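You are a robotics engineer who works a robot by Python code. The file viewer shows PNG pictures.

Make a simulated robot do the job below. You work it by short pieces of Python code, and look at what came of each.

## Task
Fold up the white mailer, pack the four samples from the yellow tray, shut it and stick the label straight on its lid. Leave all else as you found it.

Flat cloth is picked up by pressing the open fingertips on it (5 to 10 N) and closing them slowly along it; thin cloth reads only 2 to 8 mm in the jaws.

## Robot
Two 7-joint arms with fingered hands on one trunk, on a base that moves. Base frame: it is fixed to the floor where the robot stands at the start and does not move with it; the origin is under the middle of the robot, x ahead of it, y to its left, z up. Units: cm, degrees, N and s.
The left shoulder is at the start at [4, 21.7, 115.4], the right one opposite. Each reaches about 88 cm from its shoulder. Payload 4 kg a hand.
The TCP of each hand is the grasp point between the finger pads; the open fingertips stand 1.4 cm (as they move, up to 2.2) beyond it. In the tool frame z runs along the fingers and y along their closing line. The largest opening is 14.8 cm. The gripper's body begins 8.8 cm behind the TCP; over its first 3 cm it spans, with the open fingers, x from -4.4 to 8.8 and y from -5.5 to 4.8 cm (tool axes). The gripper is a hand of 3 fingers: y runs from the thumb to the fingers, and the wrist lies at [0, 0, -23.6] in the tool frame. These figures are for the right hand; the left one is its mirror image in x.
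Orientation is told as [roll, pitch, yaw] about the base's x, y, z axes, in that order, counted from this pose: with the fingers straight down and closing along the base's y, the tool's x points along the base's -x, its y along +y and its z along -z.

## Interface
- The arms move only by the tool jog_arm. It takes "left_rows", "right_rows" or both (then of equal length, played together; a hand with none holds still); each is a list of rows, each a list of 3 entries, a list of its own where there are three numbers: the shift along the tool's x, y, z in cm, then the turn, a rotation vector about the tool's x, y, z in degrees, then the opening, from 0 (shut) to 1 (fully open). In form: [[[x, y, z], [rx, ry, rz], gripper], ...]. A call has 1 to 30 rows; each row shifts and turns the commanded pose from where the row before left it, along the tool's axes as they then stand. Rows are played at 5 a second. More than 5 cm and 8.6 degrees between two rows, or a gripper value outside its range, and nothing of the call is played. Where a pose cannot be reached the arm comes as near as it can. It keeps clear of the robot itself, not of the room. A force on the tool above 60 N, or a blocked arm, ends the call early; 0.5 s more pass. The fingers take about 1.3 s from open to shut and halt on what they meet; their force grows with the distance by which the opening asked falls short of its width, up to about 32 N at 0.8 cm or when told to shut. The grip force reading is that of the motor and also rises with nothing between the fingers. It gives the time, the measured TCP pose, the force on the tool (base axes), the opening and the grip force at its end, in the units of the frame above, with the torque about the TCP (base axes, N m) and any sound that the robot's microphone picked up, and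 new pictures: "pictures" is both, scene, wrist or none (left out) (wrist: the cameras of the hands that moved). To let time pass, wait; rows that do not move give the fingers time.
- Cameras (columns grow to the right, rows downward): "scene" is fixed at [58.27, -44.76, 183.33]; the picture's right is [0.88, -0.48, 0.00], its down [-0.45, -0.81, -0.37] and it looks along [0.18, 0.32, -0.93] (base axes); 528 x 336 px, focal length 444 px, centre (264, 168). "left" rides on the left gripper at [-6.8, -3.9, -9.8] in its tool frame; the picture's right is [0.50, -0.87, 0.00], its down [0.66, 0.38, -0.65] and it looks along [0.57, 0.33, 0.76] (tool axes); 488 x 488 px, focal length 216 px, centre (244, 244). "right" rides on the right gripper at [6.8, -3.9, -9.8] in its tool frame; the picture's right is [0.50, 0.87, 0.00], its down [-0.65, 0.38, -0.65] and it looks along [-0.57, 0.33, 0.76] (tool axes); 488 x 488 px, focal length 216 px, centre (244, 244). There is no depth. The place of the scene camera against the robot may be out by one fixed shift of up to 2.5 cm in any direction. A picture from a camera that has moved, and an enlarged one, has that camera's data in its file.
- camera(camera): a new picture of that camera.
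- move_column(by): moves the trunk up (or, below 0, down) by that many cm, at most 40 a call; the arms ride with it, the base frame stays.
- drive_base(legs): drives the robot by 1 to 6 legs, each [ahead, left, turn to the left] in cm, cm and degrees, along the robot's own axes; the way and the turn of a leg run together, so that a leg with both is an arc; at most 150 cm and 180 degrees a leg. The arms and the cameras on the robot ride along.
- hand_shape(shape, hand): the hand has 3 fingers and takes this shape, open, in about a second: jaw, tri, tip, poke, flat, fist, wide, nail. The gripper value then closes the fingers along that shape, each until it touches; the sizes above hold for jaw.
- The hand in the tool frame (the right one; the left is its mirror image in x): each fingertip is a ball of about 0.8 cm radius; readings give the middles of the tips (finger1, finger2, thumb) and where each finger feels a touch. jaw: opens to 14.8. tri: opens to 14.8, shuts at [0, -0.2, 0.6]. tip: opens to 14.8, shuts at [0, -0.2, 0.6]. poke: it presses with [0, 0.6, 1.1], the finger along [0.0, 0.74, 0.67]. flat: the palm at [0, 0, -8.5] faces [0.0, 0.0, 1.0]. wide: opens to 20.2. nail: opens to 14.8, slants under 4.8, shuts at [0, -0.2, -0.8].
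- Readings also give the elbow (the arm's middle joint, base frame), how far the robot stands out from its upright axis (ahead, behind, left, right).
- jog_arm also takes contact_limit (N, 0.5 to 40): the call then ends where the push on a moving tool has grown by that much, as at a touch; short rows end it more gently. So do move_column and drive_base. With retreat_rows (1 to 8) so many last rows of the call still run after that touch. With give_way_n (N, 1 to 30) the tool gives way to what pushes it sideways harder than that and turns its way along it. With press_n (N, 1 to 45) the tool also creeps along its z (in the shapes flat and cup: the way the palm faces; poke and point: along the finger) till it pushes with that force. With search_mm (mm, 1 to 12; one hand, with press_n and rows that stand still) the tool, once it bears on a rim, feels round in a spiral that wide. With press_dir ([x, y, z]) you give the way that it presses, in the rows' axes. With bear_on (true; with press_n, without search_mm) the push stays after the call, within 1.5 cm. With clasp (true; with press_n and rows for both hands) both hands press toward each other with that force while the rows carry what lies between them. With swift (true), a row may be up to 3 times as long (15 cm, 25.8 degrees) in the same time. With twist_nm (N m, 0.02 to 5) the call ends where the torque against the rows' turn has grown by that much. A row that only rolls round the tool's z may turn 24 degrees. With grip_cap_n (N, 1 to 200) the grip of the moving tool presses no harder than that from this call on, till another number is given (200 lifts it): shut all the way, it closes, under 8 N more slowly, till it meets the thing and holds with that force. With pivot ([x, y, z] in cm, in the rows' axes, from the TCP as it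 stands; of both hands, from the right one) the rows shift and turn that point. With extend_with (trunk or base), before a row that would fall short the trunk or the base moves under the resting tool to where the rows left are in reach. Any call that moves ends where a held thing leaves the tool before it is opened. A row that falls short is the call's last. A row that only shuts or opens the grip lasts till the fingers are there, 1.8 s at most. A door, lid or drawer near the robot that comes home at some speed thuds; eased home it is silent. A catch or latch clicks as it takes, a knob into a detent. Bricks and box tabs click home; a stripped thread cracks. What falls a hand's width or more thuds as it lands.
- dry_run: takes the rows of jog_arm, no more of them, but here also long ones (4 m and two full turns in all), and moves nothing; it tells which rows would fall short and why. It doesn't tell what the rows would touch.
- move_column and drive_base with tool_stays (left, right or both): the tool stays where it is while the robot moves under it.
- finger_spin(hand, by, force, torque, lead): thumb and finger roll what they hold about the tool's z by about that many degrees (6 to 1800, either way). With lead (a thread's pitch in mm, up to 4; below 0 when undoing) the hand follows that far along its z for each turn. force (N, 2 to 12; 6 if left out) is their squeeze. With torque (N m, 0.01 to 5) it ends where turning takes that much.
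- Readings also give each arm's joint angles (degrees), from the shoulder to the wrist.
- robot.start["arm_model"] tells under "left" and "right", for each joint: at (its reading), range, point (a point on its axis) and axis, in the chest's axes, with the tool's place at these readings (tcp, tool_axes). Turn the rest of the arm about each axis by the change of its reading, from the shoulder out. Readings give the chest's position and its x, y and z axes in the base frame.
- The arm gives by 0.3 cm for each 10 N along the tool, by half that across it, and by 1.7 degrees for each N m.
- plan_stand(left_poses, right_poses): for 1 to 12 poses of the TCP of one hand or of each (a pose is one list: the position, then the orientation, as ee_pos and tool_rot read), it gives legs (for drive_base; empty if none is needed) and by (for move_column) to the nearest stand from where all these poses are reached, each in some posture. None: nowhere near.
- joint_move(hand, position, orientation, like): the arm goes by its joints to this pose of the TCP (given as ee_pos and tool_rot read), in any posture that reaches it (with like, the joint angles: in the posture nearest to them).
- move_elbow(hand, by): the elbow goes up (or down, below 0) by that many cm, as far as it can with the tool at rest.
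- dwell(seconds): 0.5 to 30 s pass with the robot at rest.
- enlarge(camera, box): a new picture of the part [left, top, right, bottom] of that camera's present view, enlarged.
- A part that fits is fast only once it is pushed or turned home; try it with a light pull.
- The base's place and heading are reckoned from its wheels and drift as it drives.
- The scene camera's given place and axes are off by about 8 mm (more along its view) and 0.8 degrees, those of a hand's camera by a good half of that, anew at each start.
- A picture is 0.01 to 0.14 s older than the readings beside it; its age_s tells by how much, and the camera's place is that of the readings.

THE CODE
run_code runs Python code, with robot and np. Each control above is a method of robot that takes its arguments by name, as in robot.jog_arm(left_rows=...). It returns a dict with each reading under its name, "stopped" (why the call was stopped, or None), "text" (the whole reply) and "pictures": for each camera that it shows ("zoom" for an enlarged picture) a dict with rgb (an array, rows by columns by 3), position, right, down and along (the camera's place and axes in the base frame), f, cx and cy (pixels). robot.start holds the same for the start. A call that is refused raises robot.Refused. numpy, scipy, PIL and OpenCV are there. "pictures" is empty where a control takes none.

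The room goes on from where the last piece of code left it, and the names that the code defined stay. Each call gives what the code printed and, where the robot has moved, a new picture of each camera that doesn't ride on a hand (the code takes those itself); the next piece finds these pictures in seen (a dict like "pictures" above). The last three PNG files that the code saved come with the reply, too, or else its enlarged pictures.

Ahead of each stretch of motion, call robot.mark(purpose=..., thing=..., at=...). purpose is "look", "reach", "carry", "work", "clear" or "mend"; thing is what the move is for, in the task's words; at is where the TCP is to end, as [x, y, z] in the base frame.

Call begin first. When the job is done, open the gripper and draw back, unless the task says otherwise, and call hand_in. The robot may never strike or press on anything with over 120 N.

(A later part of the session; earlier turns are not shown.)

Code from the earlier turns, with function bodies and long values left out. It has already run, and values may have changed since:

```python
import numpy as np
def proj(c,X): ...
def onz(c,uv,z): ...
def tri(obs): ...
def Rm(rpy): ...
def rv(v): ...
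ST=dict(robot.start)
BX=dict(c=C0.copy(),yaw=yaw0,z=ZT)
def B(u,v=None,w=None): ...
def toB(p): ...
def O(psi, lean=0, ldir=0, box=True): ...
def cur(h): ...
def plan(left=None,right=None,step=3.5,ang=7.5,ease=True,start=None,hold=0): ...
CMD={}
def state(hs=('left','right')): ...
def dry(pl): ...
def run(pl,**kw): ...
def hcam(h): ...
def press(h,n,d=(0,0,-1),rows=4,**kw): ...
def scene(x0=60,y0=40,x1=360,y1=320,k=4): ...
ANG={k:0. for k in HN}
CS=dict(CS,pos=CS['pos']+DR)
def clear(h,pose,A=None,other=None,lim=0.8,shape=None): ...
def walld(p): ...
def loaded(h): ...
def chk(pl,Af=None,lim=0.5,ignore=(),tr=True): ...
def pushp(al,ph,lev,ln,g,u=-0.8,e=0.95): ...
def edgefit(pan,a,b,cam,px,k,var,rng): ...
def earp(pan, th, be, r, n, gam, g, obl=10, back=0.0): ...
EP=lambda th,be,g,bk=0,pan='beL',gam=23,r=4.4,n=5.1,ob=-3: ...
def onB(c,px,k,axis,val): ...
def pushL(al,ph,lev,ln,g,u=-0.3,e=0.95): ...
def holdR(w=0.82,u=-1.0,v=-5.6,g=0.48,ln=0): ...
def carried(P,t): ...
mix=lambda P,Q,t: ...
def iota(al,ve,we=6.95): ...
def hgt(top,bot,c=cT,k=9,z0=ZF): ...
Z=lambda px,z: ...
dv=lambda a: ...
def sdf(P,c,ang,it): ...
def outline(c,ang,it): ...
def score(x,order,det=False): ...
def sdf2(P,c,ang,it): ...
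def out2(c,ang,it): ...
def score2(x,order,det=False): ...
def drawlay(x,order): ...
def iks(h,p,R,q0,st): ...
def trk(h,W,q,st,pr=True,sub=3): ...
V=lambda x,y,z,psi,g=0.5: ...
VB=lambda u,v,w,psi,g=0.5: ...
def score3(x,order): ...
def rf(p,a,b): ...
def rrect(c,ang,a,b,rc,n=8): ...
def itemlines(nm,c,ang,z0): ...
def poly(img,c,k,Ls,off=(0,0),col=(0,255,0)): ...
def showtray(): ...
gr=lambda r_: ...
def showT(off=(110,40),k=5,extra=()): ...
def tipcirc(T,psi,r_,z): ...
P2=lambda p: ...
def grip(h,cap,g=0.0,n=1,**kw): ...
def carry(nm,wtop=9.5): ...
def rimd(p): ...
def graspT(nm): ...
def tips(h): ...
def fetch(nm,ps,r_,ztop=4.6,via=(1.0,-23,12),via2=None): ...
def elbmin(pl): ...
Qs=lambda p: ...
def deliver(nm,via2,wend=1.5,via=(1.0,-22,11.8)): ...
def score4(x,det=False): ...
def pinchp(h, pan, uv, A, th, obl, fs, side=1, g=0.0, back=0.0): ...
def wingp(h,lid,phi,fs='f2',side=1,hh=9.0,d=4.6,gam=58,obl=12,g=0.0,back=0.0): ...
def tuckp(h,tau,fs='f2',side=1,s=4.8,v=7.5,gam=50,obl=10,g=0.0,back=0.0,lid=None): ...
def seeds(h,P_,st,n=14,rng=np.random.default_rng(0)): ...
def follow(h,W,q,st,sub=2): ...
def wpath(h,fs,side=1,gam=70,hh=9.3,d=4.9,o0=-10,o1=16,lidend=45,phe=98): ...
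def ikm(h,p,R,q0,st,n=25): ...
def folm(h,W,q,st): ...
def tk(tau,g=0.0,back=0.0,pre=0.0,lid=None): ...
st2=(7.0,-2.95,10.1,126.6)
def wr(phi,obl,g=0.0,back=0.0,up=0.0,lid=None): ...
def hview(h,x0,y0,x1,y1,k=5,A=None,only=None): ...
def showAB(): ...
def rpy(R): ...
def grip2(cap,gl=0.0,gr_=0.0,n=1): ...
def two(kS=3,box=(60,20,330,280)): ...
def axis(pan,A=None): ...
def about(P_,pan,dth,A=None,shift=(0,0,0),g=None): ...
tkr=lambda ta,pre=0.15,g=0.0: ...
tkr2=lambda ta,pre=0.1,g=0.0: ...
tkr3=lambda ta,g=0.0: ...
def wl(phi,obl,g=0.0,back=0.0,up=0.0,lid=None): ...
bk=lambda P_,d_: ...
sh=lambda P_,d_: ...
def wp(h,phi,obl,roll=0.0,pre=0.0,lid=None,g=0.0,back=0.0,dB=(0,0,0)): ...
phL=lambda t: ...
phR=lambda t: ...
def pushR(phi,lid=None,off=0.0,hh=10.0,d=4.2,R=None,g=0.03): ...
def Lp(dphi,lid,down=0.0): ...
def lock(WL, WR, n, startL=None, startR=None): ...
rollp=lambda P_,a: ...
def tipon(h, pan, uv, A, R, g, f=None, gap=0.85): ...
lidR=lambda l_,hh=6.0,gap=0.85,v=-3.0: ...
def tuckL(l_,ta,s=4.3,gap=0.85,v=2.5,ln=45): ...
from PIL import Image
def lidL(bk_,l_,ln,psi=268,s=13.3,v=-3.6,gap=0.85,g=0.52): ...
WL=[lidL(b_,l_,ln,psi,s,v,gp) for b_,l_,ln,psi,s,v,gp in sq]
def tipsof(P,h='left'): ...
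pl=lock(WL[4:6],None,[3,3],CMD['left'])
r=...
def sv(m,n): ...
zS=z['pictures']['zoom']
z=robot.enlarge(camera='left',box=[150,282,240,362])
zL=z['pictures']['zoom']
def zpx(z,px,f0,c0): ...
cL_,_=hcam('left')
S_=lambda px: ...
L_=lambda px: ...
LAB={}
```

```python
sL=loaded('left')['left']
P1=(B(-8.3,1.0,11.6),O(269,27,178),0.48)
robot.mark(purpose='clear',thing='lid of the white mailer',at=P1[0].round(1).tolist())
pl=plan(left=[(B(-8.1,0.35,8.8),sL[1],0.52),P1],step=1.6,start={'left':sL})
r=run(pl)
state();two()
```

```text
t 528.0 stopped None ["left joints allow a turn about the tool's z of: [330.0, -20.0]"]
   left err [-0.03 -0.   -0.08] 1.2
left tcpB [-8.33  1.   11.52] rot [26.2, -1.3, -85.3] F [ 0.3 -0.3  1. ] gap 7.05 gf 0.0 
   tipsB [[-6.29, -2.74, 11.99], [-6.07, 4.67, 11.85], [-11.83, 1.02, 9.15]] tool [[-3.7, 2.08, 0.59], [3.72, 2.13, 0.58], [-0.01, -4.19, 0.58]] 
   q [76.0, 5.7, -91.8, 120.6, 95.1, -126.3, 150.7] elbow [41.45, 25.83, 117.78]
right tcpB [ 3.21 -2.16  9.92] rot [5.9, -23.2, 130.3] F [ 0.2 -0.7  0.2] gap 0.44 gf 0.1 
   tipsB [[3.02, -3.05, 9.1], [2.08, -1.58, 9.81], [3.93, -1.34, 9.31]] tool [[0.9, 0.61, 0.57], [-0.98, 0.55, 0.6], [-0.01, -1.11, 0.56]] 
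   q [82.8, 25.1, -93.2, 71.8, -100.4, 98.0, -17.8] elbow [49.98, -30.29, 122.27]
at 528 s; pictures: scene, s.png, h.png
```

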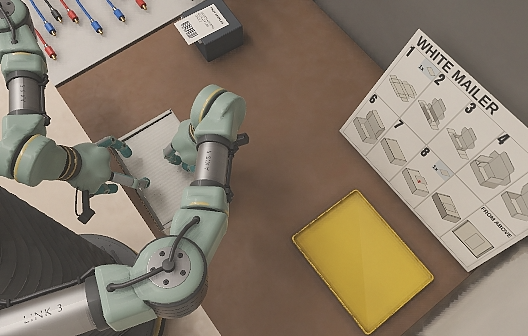

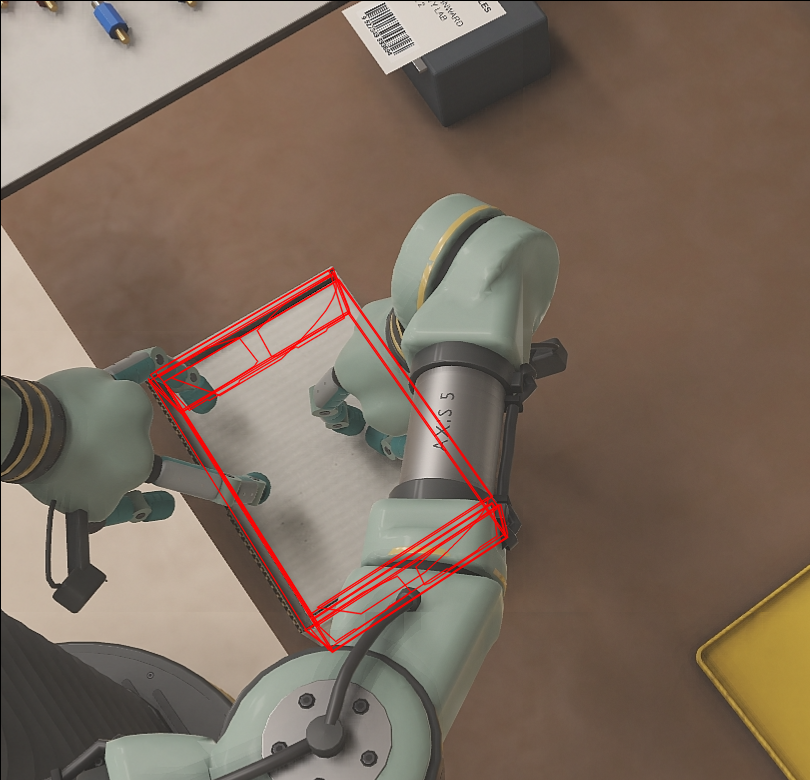

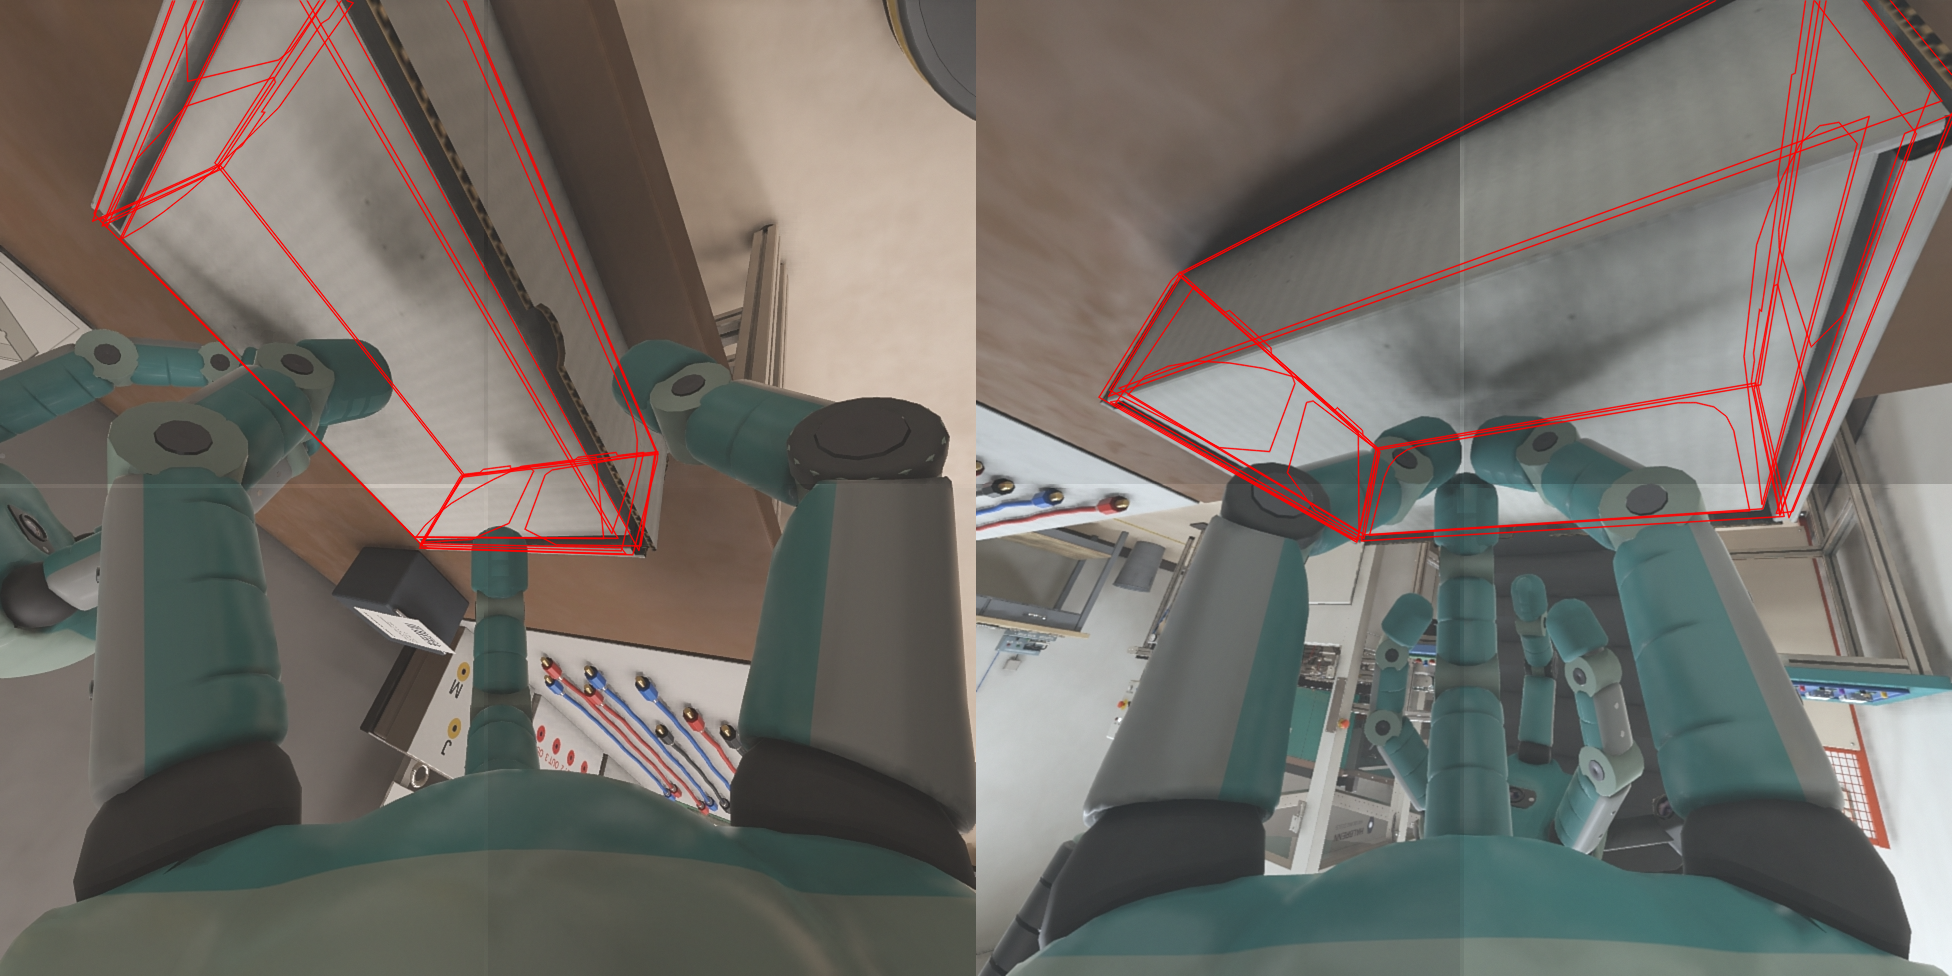

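```python
LF=dict(o=np.array([74.12,28.9,93.17]),yaw=4.3)
def LP(a,b,c):
    return LF['o']+Rm([0,0,LF['yaw']])@np.array([a,b,c],float)
PP=np.array([0,-0.2,0.58])
def labp(a,b,c,el,g):
    R=O(270+LF['yaw'],90-el,180+LF['yaw'],box=False)
    return (LP(a,b,c)-R@PP,R,g)
pre=labp(-3.2,0,1.2,28,0.35)
w1=(B(-6.5,8,14.0),O(269,38,178),0.42)
w2=(B(3,25,11.5),O(268.5,56,178),0.36)
RS=(B(5.5,-16,14.0),O(140,14,335),0.2)
r1=(B(3.8,-3.5,12.6),cur('right')[1],0.05)
pl=plan(left=[w1,w2,pre],right=[r1,RS],step=3.6)
chk(pl,None,1.5,tr=False)
for h in pl:
    o=folm(h,pl[h][1],np.array(ST[h+'_joint angles'],float),st2)
    print(h,[(round(e,2),int(m.min())) for q,e,pts,m in o],o[-1][0].round(0),o[-1][2].round(0).tolist())
    if h=='right': ptsR=o[-1][2];print('wall',[round(walld(p[2][3])) for p in o])
dry(pl)
print(toB(pre[0]).round(1))
for p in ptsR: print(proj(CS,p).round(0),end=' ')
print([proj(CS,B(u,v,7)).round(0) for u,v in ((5.6,-5.5),(-5.9,-5.5),(5.6,1.9),(-7.4,-11),(7.4,-11))])
```

```text
{'left': array([  76,    6,  -92,  121,   95, -126,  151]), 'right': array([  83,   25,  -93,   72, -100,   98,  -18])}
left [(np.float64(0.0), 20), (np.float64(0.0), 16), (np.float64(0.0), 11), (np.float64(0.0), 9), (np.float64(0.0), 7), (np.float64(0.0), 7), (np.float64(0.0), 9), (np.float64(0.0), 12), (np.float64(0.0), 16), (np.float64(0.0), 21), (np.float64(0.0), 27), (np.float64(0.0), 35), (np.float64(0.0), 43), (np.float64(0.0), 49), (np.float64(0.0), 49), (np.float64(0.0), 49)] [ 69.  31. -97.  75.  16. -44. 102.] [[8.0, 12.0, 126.0], [7.0, 19.0, 126.0], [15.0, 26.0, 123.0], [34.0, 41.0, 114.0], [42.0, 38.0, 111.0], [56.0, 28.0, 103.0], [61.0, 28.0, 101.0]]
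right [(np.float64(0.0), 48), (np.float64(0.0), 48), (np.float64(0.0), 48), (np.float64(0.0), 49), (np.float64(0.0), 49), (np.float64(0.0), 50), (np.float64(0.0), 50), (np.float64(0.0), 50), (np.float64(0.0), 50), (np.float64(0.0), 49), (np.float64(0.0), 48), (np.float64(0.0), 48), (np.float64(0.0), 47), (np.float64(0.0), 46), (np.float64(0.0), 46), (np.float64(0.0), 45)] [  92.   36. -101.   74. -106.  105.  -43.] [[13.0, -17.0, 126.0], [15.0, -24.0, 126.0], [24.0, -28.0, 127.0], [49.0, -37.0, 127.0], [57.0, -33.0, 126.0], [69.0, -19.0, 123.0], [68.0, -18.0, 118.0]]
wall [30, 30, 30, 30, 29, 29, 29, 28, 28, 27, 27, 26, 26, 25, 24, 24]
rows 16 | every row is in reach
[23.2 28.4  6.1]
[-174.  329.] [-153.  380.] [-57. 375.] [169. 335.] [216. 268.] [253. 146.] [246. 161.] [array([203., 172.]), array([156., 201.]), array([185., 146.]), array([163., 226.]), array([224., 187.])]
at 528 s; pictures: scene
```

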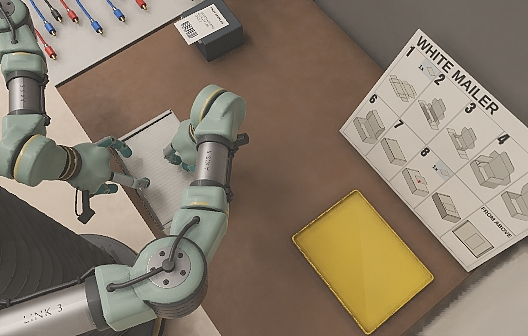

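```python
w1=(B(-4.0,8,13.6),O(269,37,178),0.42)
w2=(B(6,24,11.3),O(268.5,55,178),0.36)
pl=plan(left=[w1,w2,pre],right=[r1,RS],step=3.6)
chk(pl,None,1.5,tr=False)
o=folm('left',pl['left'][1],np.array(ST['left_joint angles'],float),st2);print([int(m.min()) for q,e,pts,m in o])
assert dry(pl)
robot.mark(purpose='reach',thing='label on its dispenser',at=pre[0].round(1).tolist())
r=run(pl)
state()
def labdraw(c,m,k):
    from PIL import ImageDraw
    im=Image.fromarray(m) if not isinstance(m,Image.Image) else m
    d=ImageDraw.Draw(im);Q=[tuple(proj(c,LP(a,b,0))*k) for a,b in((0,3.72),(0,-3.72),(11.5,-3.72),(11.5,3.72),(0,3.72))];d.line(Q,fill=(255,0,0));return im
cL,m=hview('left',60,60,428,380,3);labdraw(cL,m,3).save('h.png')
cS,m=scene(90,0,290,250,4);labdraw(cS,m,4).save('s.png')
```

```text
{'left': array([  76,    6,  -92,  121,   95, -126,  151]), 'right': array([  83,   25,  -93,   72, -100,   98,  -18])}
[22, 19, 17, 15, 14, 15, 16, 19, 23, 28, 36, 44, 54, 55, 54]
rows 15 | every row is in reach
t 531.6 stopped None ['left_touch: [[-3.23, 1.53, 1.47], [3.24, 1.47, 1.47], -]', "left joints allow a turn about the tool's z of: [320.0, -190.0]", "right joints allow a turn about the tool's z of: [240.0, -130.0]"]
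   left err [-0.24  0.35  0.39] 0.8
   right err [-0.02  0.04 -0.  ] 0.3
left tcpB [22.97 28.74  6.5 ] rot [62.7, 0.2, -85.5] F [-2.3  0.3  7.3] gap 5.37 gf 0.0 
   tipsB [[24.35, 25.71, 7.99], [24.43, 31.72, 7.9], [21.84, 28.85, 3.09]] tool [[-2.98, 2.0, 0.61], [3.03, 1.87, 0.58], [0.07, -3.55, 0.56]] 
   q [65.5, 32.8, -90.5, 76.8, 15.7, -45.7, 96.8] elbow [32.6, 40.98, 113.31]
right tcpB [  5.48 -15.96  14.  ] rot [3.8, -13.4, 145.4] F [ 0.6 -1.  -0.1] gap 2.84 gf 0.1 
   tipsB [[6.05, -18.11, 13.08], [3.18, -15.47, 13.99], [6.78, -14.25, 13.21]] tool [[2.0, 1.23, 0.55], [-2.0, 1.09, 0.56], [0.06, -2.19, 0.65]] 
   q [92.8, 36.4, -101.9, 75.3, -105.1, 104.1, -41.7] elbow [48.6, -37.24, 127.66]
at 532 s; pictures: scene, h.png, s.png
```

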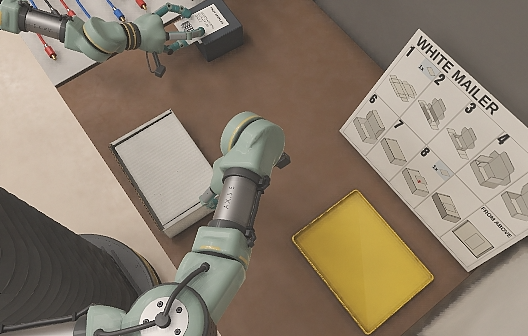

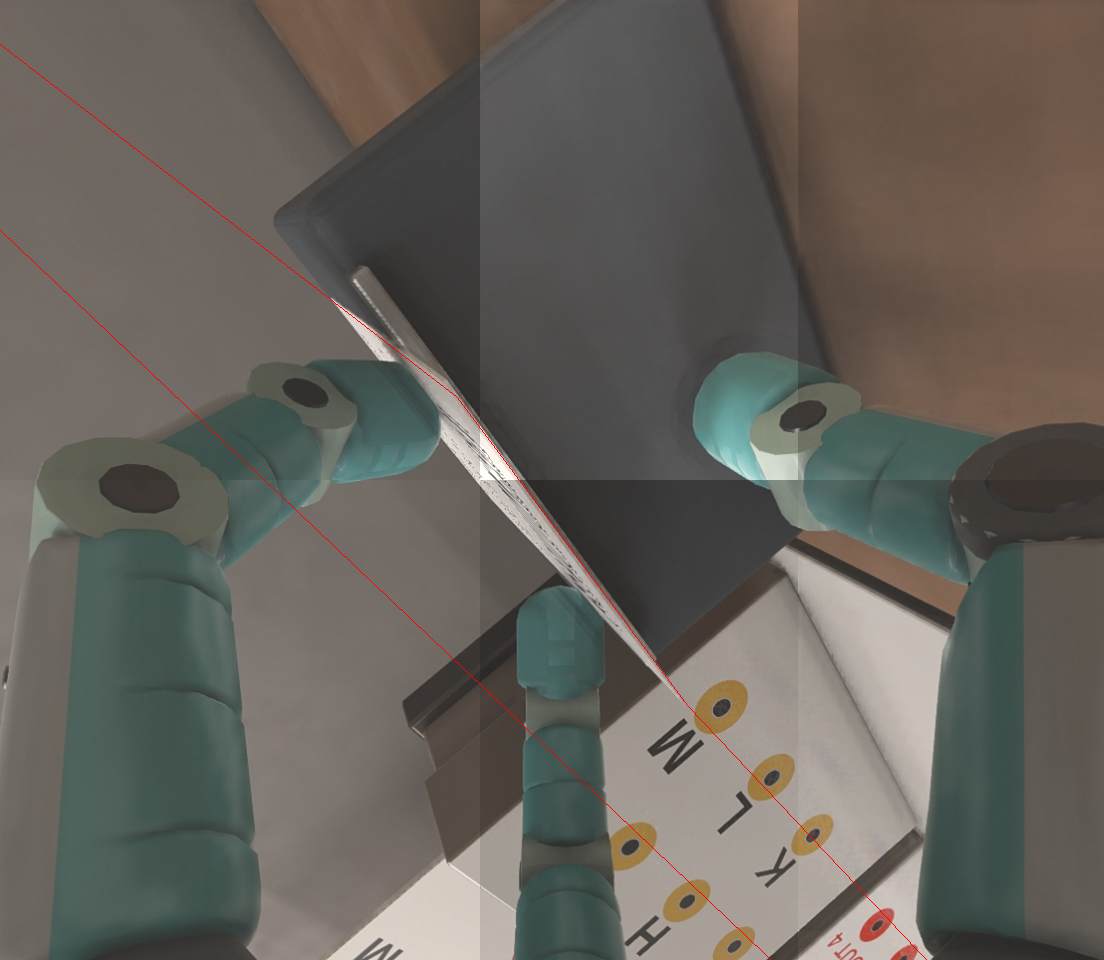

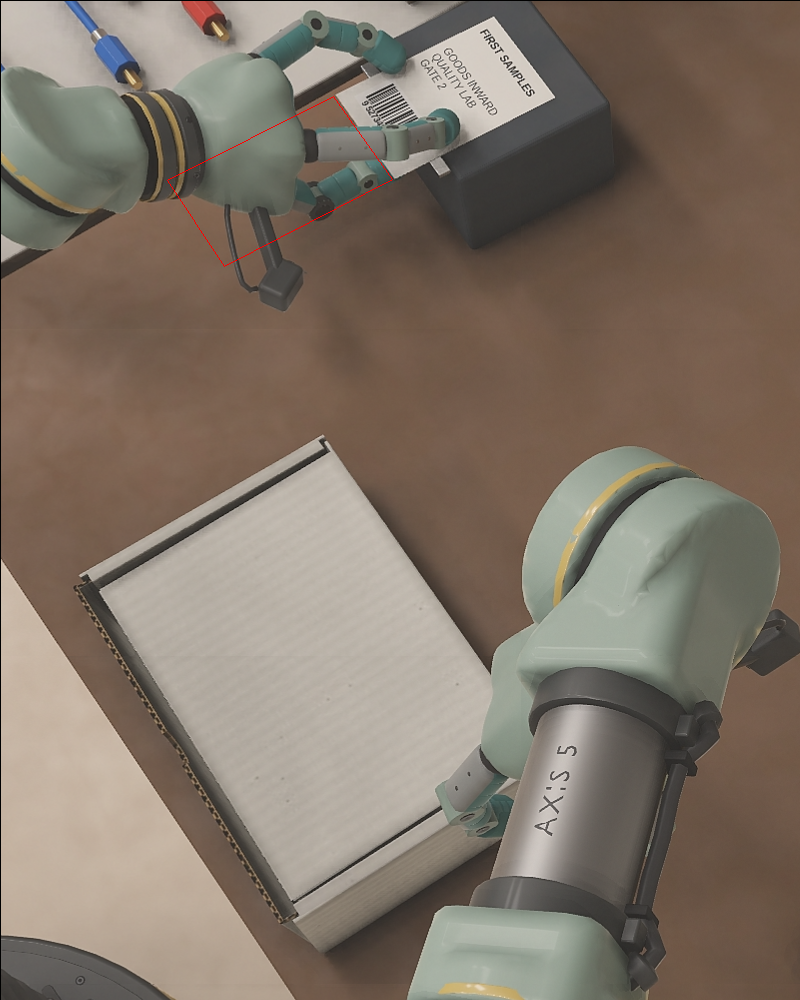

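```python
def LP(a,b,c):
    return LF['o']+rv(np.array([0,0,LF['yaw']]))@np.array([a,b,c],float)
def toL(X):return (np.array(X)-LF['o'])@rv(np.array([0,0,LF['yaw']]))
p,R,g=cur('left')
print('tips',toL(tips('left')).round(2).tolist())
print('touch',[toL(p+R@np.array(t)).round(2) for t in ([-3.23,1.53,1.47],[3.24,1.47,1.47])])
print('pinch pt',toL(p+R@PP).round(2),'cam',toL(cL['pos']).round(1))
cL,m=hview('left',60,60,428,380,3);labdraw(cL,m,3).save('h.png')
c2,m=scene(160,0,260,70,6);labdraw(c2,m,6).save('s.png')
print(toL(labp(1.45,0,0,28,0)[0]+labp(1.45,0,0,28,0)[1]@PP))
```

```text
tips [[4.0, -2.64, 1.13], [3.9, 3.37, 1.05], [1.4, 0.42, -3.77]]
touch [array([ 4.55, -2.88,  0.31]), array([4.5 , 3.59, 0.28])]
pinch pt [ 2.96  0.34 -0.8 ] cam [-7.9 -6.5  0.7]
[ 1.45000000e+00 -3.16594458e-16  0.00000000e+00]
at 532 s; pictures: h.png, s.png
```

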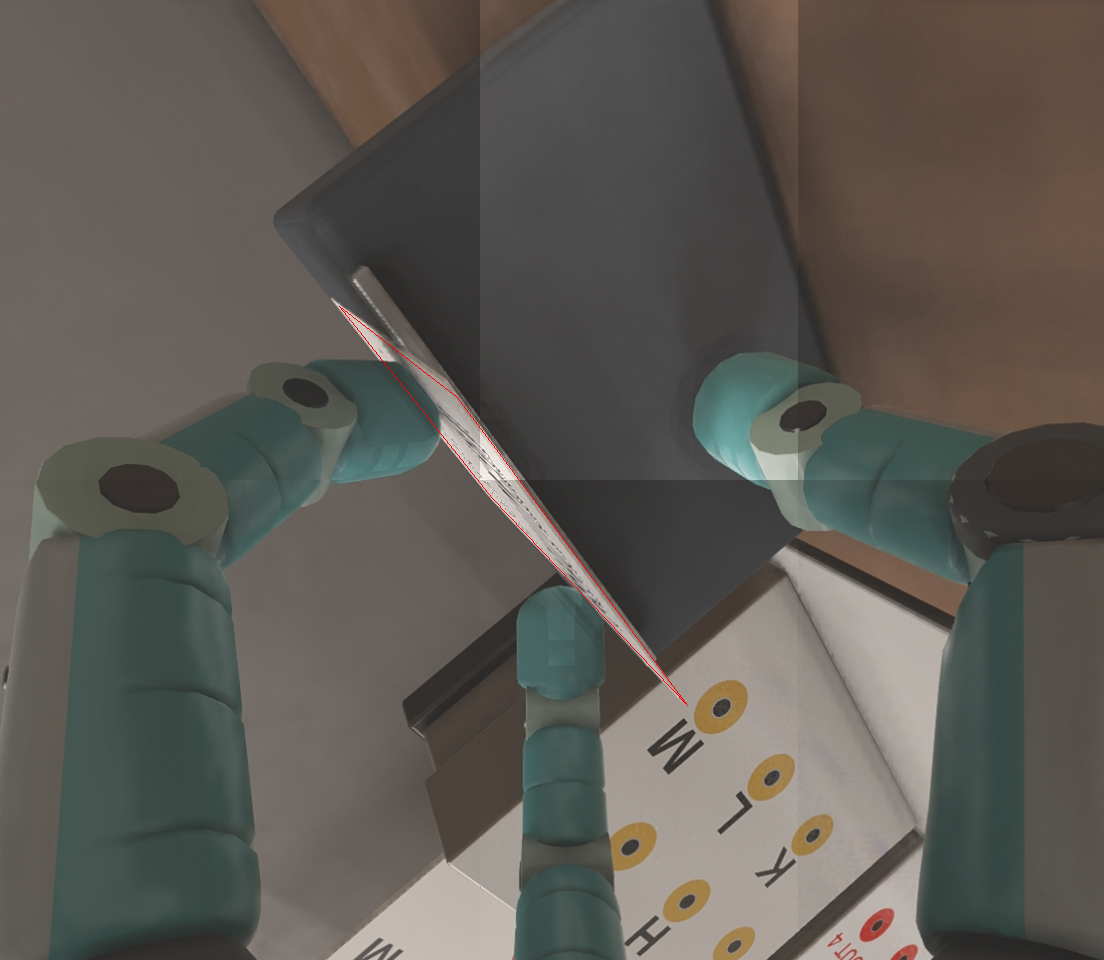

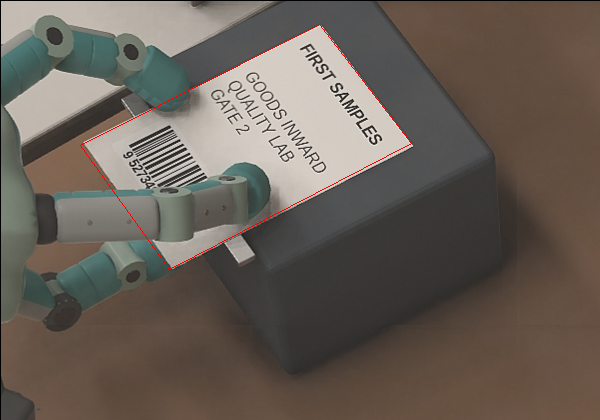

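```python
LF['o']=LF['o']+[0,0,0.2]
sL=loaded('left')['left']
Pa=labp(2.8,0.2,-0.1,28,0.33);Pb=labp(1.45,0,0.2,28,0.14);Pc=labp(1.45,0,0.0,28,0.0)
robot.mark(purpose='reach',thing='free end of the label',at=Pc[0].round(1).tolist())
pl=lock([Pa,Pb],None,[2,3],sL)
r=run(pl)
print('tips',toL(tips('left')).round(2).tolist())
pl=lock([Pc,Pc],None,[2,2],CMD['left'])
r=run(pl,grip_cap_n=9)
state(('left',))
print('tips',toL(tips('left')).round(2).tolist())
cL,m=hview('left',60,60,428,380,3);labdraw(cL,m,3).save('h.png')
c2,m=scene(160,0,260,70,6);labdraw(c2,m,6).save('s.png')
```

```text
t 533.3 stopped None ['left_touch: [[-0.37, 0.26, 0.65], [0.48, 0.29, 0.78], [0.01, -0.64, 0.14]]', "left joints allow a turn about the tool's z of: [320.0, -180.0]"]
   left err [ 0.11 -0.03  0.  ] 0.3
tips [[1.59, -0.68, 1.0], [1.57, 0.69, 1.02], [1.01, -0.01, -0.42]]
t 534.5 stopped None ['left_mean force: [-0.7, 0.48, 5.33]', 'left_touch: [[-0.52, 0.32, 0.99], [0.44, 0.27, 0.92], [0.04, -0.51, 0.1]]', 'right_mean force: [0.14, -0.01, -0.09]', "left joints allow a turn about the tool's z of: [320.0, -180.0]"]
   left err [ 0.1  -0.06  0.15] 0.2
left tcpB [21.56 28.38  7.66] rot [61.8, 0.0, -85.6] F [-1.   0.4  5. ] gap 1.29 gf 9.1 
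   tipsB [[22.07, 27.72, 8.03], [22.06, 29.08, 8.06], [21.43, 28.43, 6.65]] tool [[-0.65, 0.58, 0.3], [0.71, 0.58, 0.24], [0.04, -0.95, 0.36]] 
   q [66.2, 34.9, -90.1, 82.5, 19.2, -49.8, 96.4] elbow [32.24, 42.2, 113.95]
tips [[1.67, -0.7, 0.97], [1.61, 0.66, 1.0], [1.0, -0.02, -0.41]]
at 535 s; pictures: scene, h.png, s.png
```

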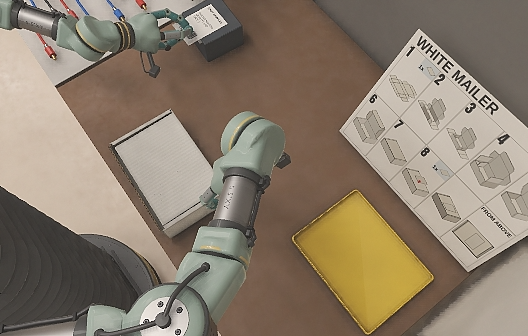

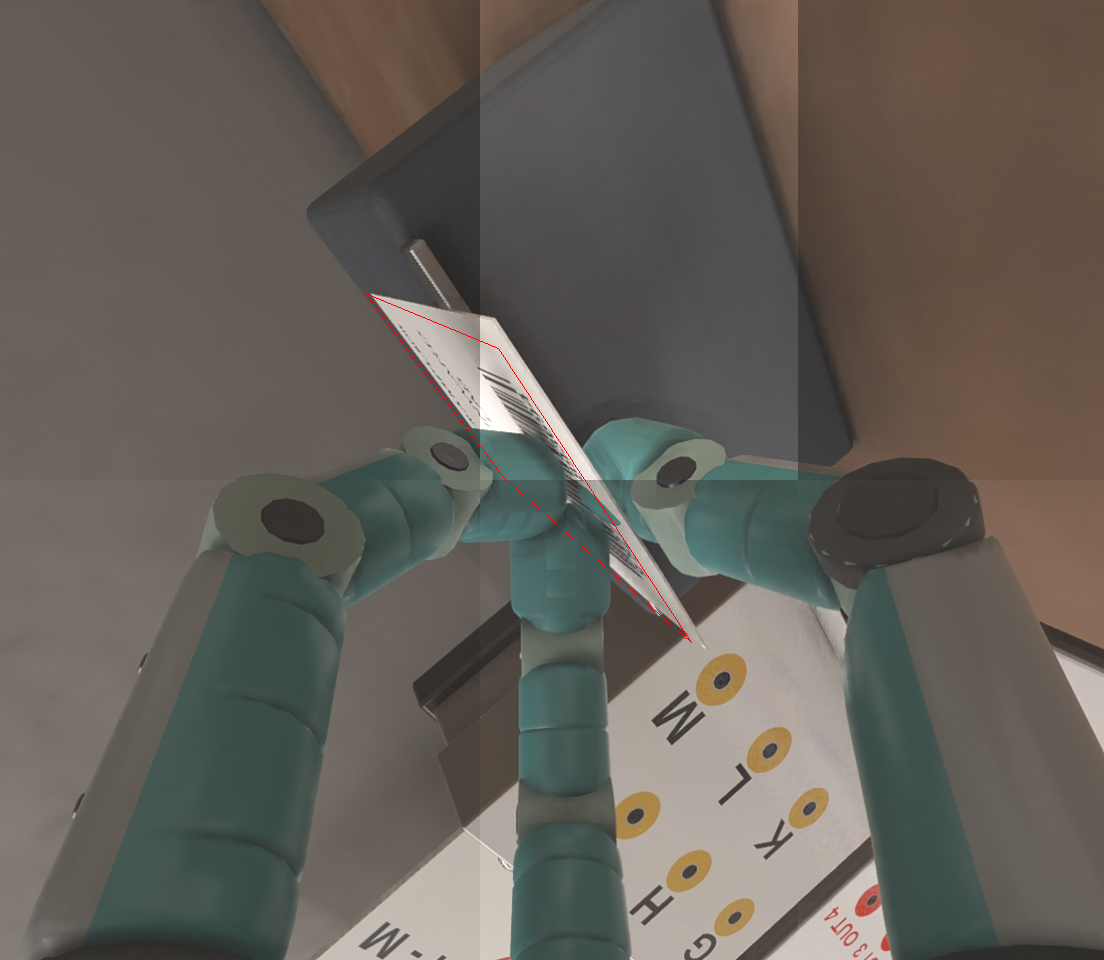

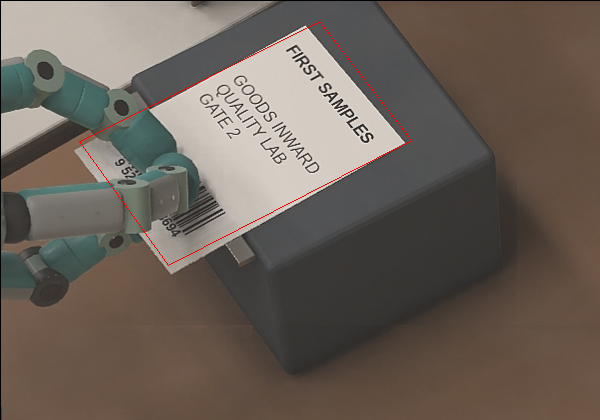

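```python
sL=CMD['left']
Pd=labp(1.0,0,1.0,28,0.0);Pe=labp(-0.8,-0.3,3.2,28,0.0);Pf=labp(-3.5,-1.5,6.0,28,0.0)
robot.mark(purpose='carry',thing='label',at=Pf[0].round(1).tolist())
pl=lock([Pd,Pe,Pf],None,[3,3,3],sL)
r=run(pl,contact_limit=12)
state(('left',))
print('tips',toL(tips('left')).round(2).tolist())
cL,m=hview('left',60,20,428,380,3);sv(m,'h.png')
c2,m=scene(130,0,260,90,6);sv(m,'s.png')
```

```text
t 538.5 stopped None ['left_touch: [-, -, [-0.04, -0.26, 0.33]]', "left joints allow a turn about the tool's z of: [320.0, -170.0]"]
   left err [ 0.07  0.09 -0.21] 0.8
left tcpB [16.54 27.19 13.3 ] rot [61.2, -0.1, -85.5] F [ 0.1 -0.1  1.1] gap 1.06 gf 9.1 
   tipsB [[16.99, 26.62, 13.53], [17.01, 27.83, 13.51], [16.45, 27.21, 12.36]] tool [[-0.56, 0.43, 0.3], [0.65, 0.4, 0.29], [0.02, -0.87, 0.37]] 
   q [69.4, 41.1, -88.7, 101.9, 28.7, -66.2, 99.4] elbow [30.25, 45.23, 116.51]
tips [[-3.37, -1.96, 6.47], [-3.4, -0.75, 6.45], [-3.94, -1.39, 5.3]]
at 539 s; pictures: scene, h.png, s.png
```

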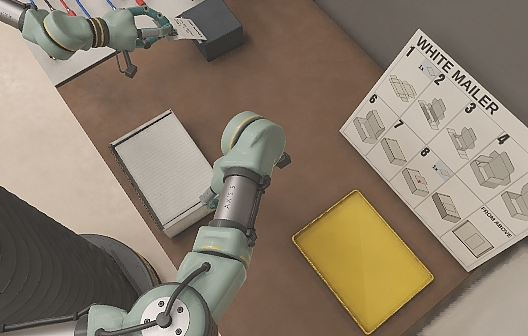

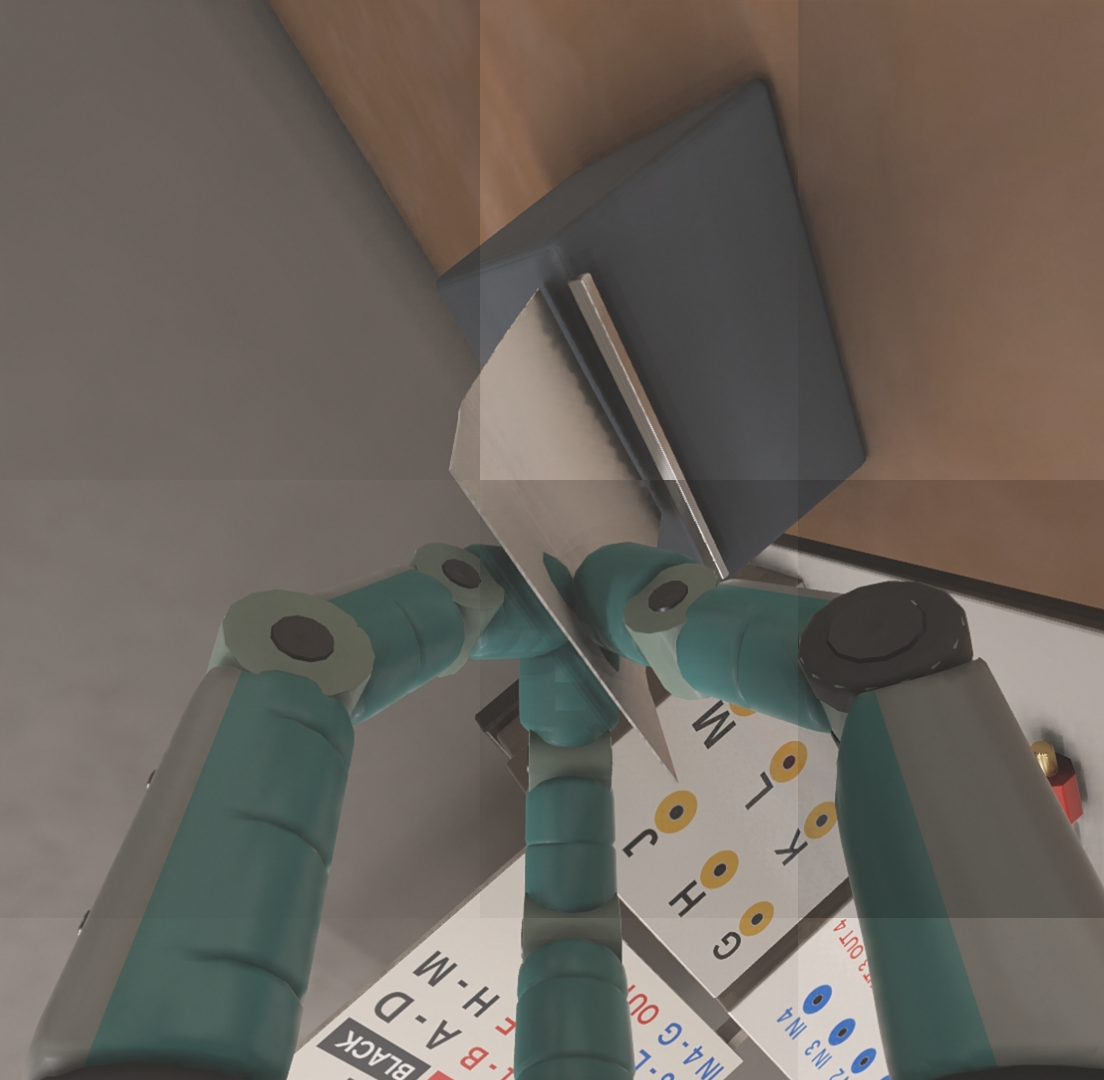

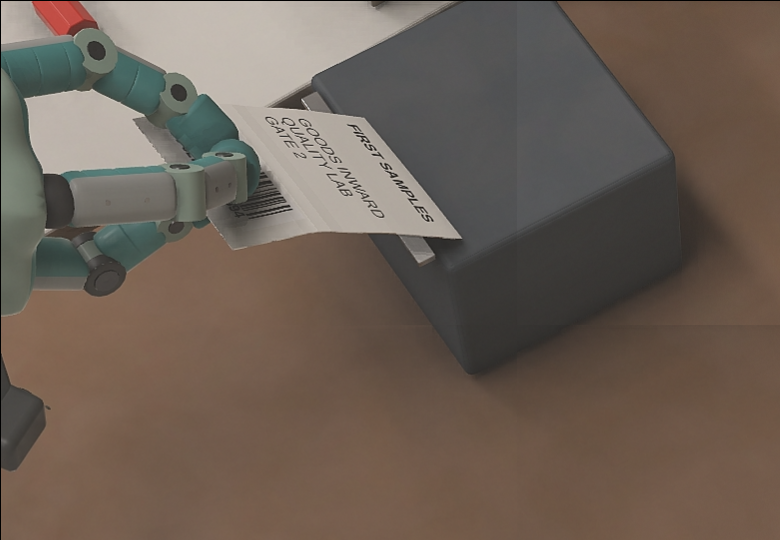

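```python
p,R,g=cur('left')
LC={}
for n,a,b in [('NR',(233,249),(450,468)),('BR',(313,233),(460,408)),('FR',(461,239),(539,289)),('FL',(363,117),(662,512)),('NL',(135,120),(678,782))]:
    X,e=tri([(c2,np.array(a)/6),(cL,np.array(b)/3)]);LC[n]=X;print(n,toL(X).round(2),'tool',(R.T@(X-p)).round(2),np.round(e,2))
for a,b in (('NL','NR'),('NR','BR'),('BR','FR'),('FR','FL')):
    d=toL(LC[b])-toL(LC[a]);print(a,b,np.linalg.norm(d).round(2),'az',np.degrees(np.arctan2(d[1],d[0])).round(1),'el',np.degrees(np.arcsin(d[2]/np.linalg.norm(d))).round(1))
print(toL(p+R@PP))
z=robot.enlarge(camera='left',box=[195,105,295,205]);sv(z['pictures']['zoom']['rgb'],'z2.png')
cS,m=scene(100,95,240,245,6);sv(m,'s.png')
```

```text
NR [-4.81 -5.46  6.28] tool [-4.05 -0.44 -0.87] [0.04 0.04]
BR [-1.6  -5.35  4.93] tool [-3.95 -0.08  2.59] [0.01 0.01]
FR [ 4.47 -5.1  -0.03] tool [-3.72 -1.5  10.3 ] [0.05 0.05]
FL [ 4.27  2.63 -0.21] tool [ 4.02 -1.73 10.23] [0.03 0.03]
NL [-5.11  2.25  6.15] tool [ 3.66 -0.67 -1.06] [0.14 0.14]
NL NR 7.72 az -87.8 el 0.9
NR BR 3.48 az 1.9 el -22.8
BR FR 7.84 az 2.3 el -39.2
FR FL 7.74 az 91.5 el -1.3
[-3.4343072  -1.40492796  5.78532223]
at 539 s; pictures: z2.png, s.png
```

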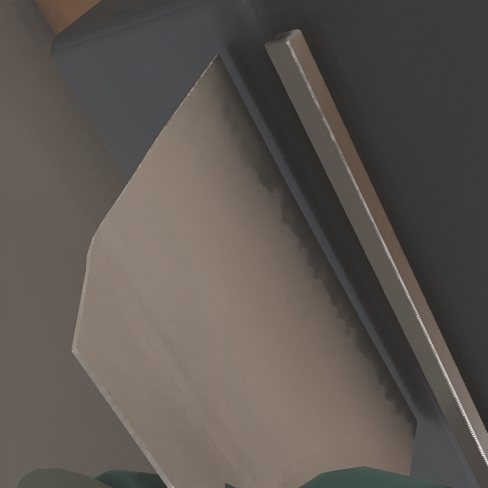

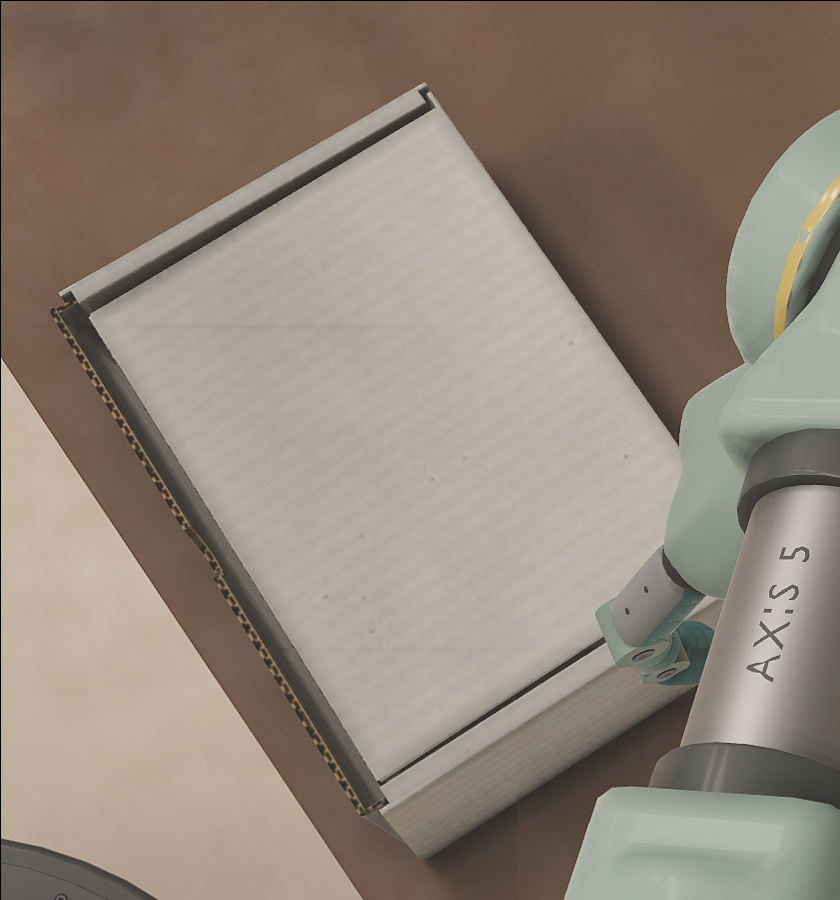

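```python
zl=BX['z']+7.05
for n,px in [('FL',(90,316)),('BL',(437,104)),('FR',(379,781)),('back',(676,455)),('right',(603,638)),('wallFL',(61,293)),('wallBL',(426,83)),('wallFR',(388,806))]:
    print(n,toB(onz(cS,np.array(px)/6,zl)).round(2))
z=robot.enlarge(camera='scene',box=[425,195,515,275]);sv(z['pictures']['zoom']['rgb'],'z1.png')
c3,m=scene(330,20,528,280,5);sv(m,'z2.png')
```

```text
FL [-7.2  10.4   7.05]
BL [ 7.7  10.71  7.05]
FR [ -7.33 -10.81   7.05]
back [ 7.41 -6.53  7.05]
right [  1.64 -10.86   7.05]
wallFL [-7.63 11.84  7.05]
wallBL [ 7.82 11.73  7.05]
wallFR [ -7.52 -11.74   7.05]
at 539 s; pictures: z1.png, z2.png
```

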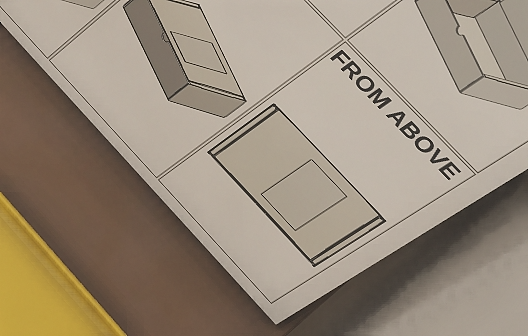

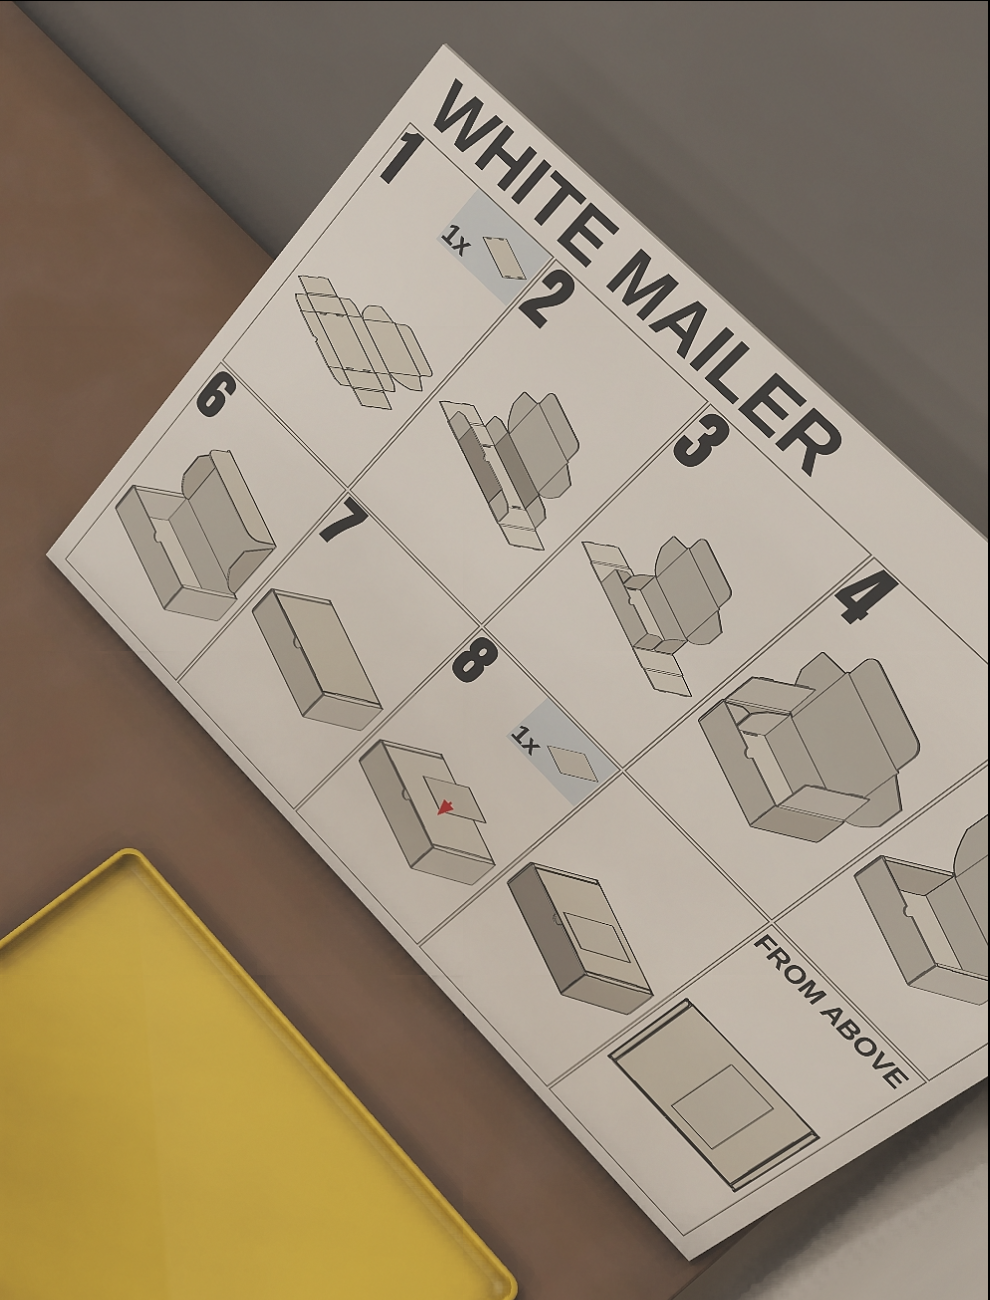

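```python
def layp(u,v,w,el,g=0.0,yaw=-2.4):
    R=O(270+yaw,90-el,180+yaw)
    return (B(u,v,w)-R@PP,R,g)
q0=np.array(ST['left_joint angles'],float)
for el in (30,35,38,42,45):
    H=layp(-1.0,-1.8,17.0,el);E=layp(-4.2,-1.8,9.0,el)
    Ws=[layp(12,22,16.5,30),layp(2,6,17.3,(el+35)/2),H,E]
    pl=plan(left=Ws,step=3.6)
    o=folm('left',pl['left'][1],q0,st2)
    print(el,[int(m.min()) for q,e,pts,m in o],max(e for q,e,pts,m in o).round(2),o[-1][0].round(0),o[-1][2][3:].round(0).tolist(),clear('left',E,None,cur('right'),lim=1.0))
    dry(pl)
```

```text
30 [40, 34, 29, 25, 22, 20, 19, 19, 20, 18, 15, 18, 24, 24] 0.0 [  43.    2.  -86.  116.   34. -136.  127.] [[32.0, 22.0, 100.0], [34.0, 12.0, 101.0], [32.0, -5.0, 108.0], [37.0, -5.0, 105.0]] th1~front -0.2i, th1~lid -0.2o, th1~tuck -0.2o
rows 14 | every row is in reach
35 [40, 34, 29, 25, 22, 20, 19, 19, 21, 20, 18, 17, 19, 22] 0.0 [  51.    2.  -90.  117.   51. -142.  139.] [[35.0, 22.0, 104.0], [36.0, 13.0, 104.0], [33.0, -5.0, 109.0], [38.0, -5.0, 106.0]] th1~front 0.2i, th1~lid 0.0o, th1~tuck 0.1o
rows 14 | every row is in reach
38 [40, 34, 29, 25, 22, 20, 19, 20, 21, 23, 19, 18, 20, 22] 0.0 [  55.    2.  -91.  117.   59. -142.  143.] [[37.0, 22.0, 105.0], [38.0, 13.0, 106.0], [34.0, -5.0, 110.0], [38.0, -5.0, 107.0]] th1~front 0.4i, th1~lid 0.2o, th1~tuck 0.2i
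rows 14 | every row is in reach
42 [40, 34, 29, 25, 22, 21, 20, 20, 22, 25, 21, 19, 21, 24] 0.0 [  61.    1.  -93.  116.   67. -139.  148.] [[39.0, 23.0, 109.0], [39.0, 13.0, 109.0], [35.0, -5.0, 112.0], [39.0, -5.0, 108.0]] th1~front 0.6i, th1~lid 0.4o, th1~tuck 0.4i
rows 14 | every row is in reach
45 [40, 34, 29, 25, 23, 21, 20, 21, 23, 26, 23, 21, 21, 23] 0.0 [  65.    1.  -94.  115.   71. -136.  149.] [[40.0, 23.0, 111.0], [40.0, 13.0, 110.0], [36.0, -5.0, 113.0], [40.0, -5.0, 109.0]] th1~front 0.8i, th1~lid 0.5o, th1~tuck 0.5i
rows 14 | every row is in reach
at 539 s; pictures: scene
```

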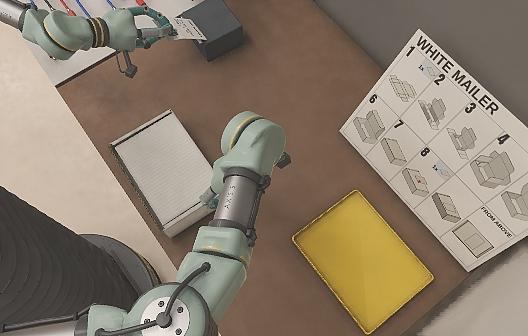

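```python
H=layp(-1.3,-1.7,16.6,32)
Ws=[layp(13,23,16.3,29,yaw=-2),layp(3,7,17.2,31),H]
pl=plan(left=Ws,step=3.0,start={'left':CMD['left']})
assert dry(pl)
robot.mark(purpose='carry',thing='label',at=H[0].round(1).tolist())
r=run(pl)
print([l for l in r['text'].split('\n') if 'reach' in l])
state(('left',))
ANG.update(lid=90,back=90)
cL,m=hview('left',60,0,428,380,3);sv(m,'h.png')
cS,m=scene(100,95,240,245,6);sv(m,'s.png')
cR,m=hcam('right');sv(np.array(Image.fromarray(m).resize((976,976))),'r.png')
```

```text
rows 14 | every row is in reach
t 541.9 stopped None ['left_touch: [-, -, [0.01, -0.24, 0.31]]', "left joints allow a turn about the tool's z of: [350.0, -80.0]"]
   left err [ 0.38 -0.08  0.  ] 0.8
[]
left tcpB [-1.3  -1.77 17.08] rot [57.2, 0.2, -86.1] F [-0.3  0.3 -0.4] gap 1.06 gf 8.8 
   tipsB [[-0.84, -2.34, 17.28], [-0.82, -1.13, 17.26], [-1.46, -1.74, 16.15]] tool [[-0.56, 0.43, 0.3], [0.65, 0.4, 0.29], [0.02, -0.87, 0.37]] 
   q [58.1, 0.2, -82.2, 118.9, 64.0, -150.7, 142.0] elbow [38.02, 21.83, 107.73]
at 542 s; pictures: scene, h.png, s.png, r.png
```

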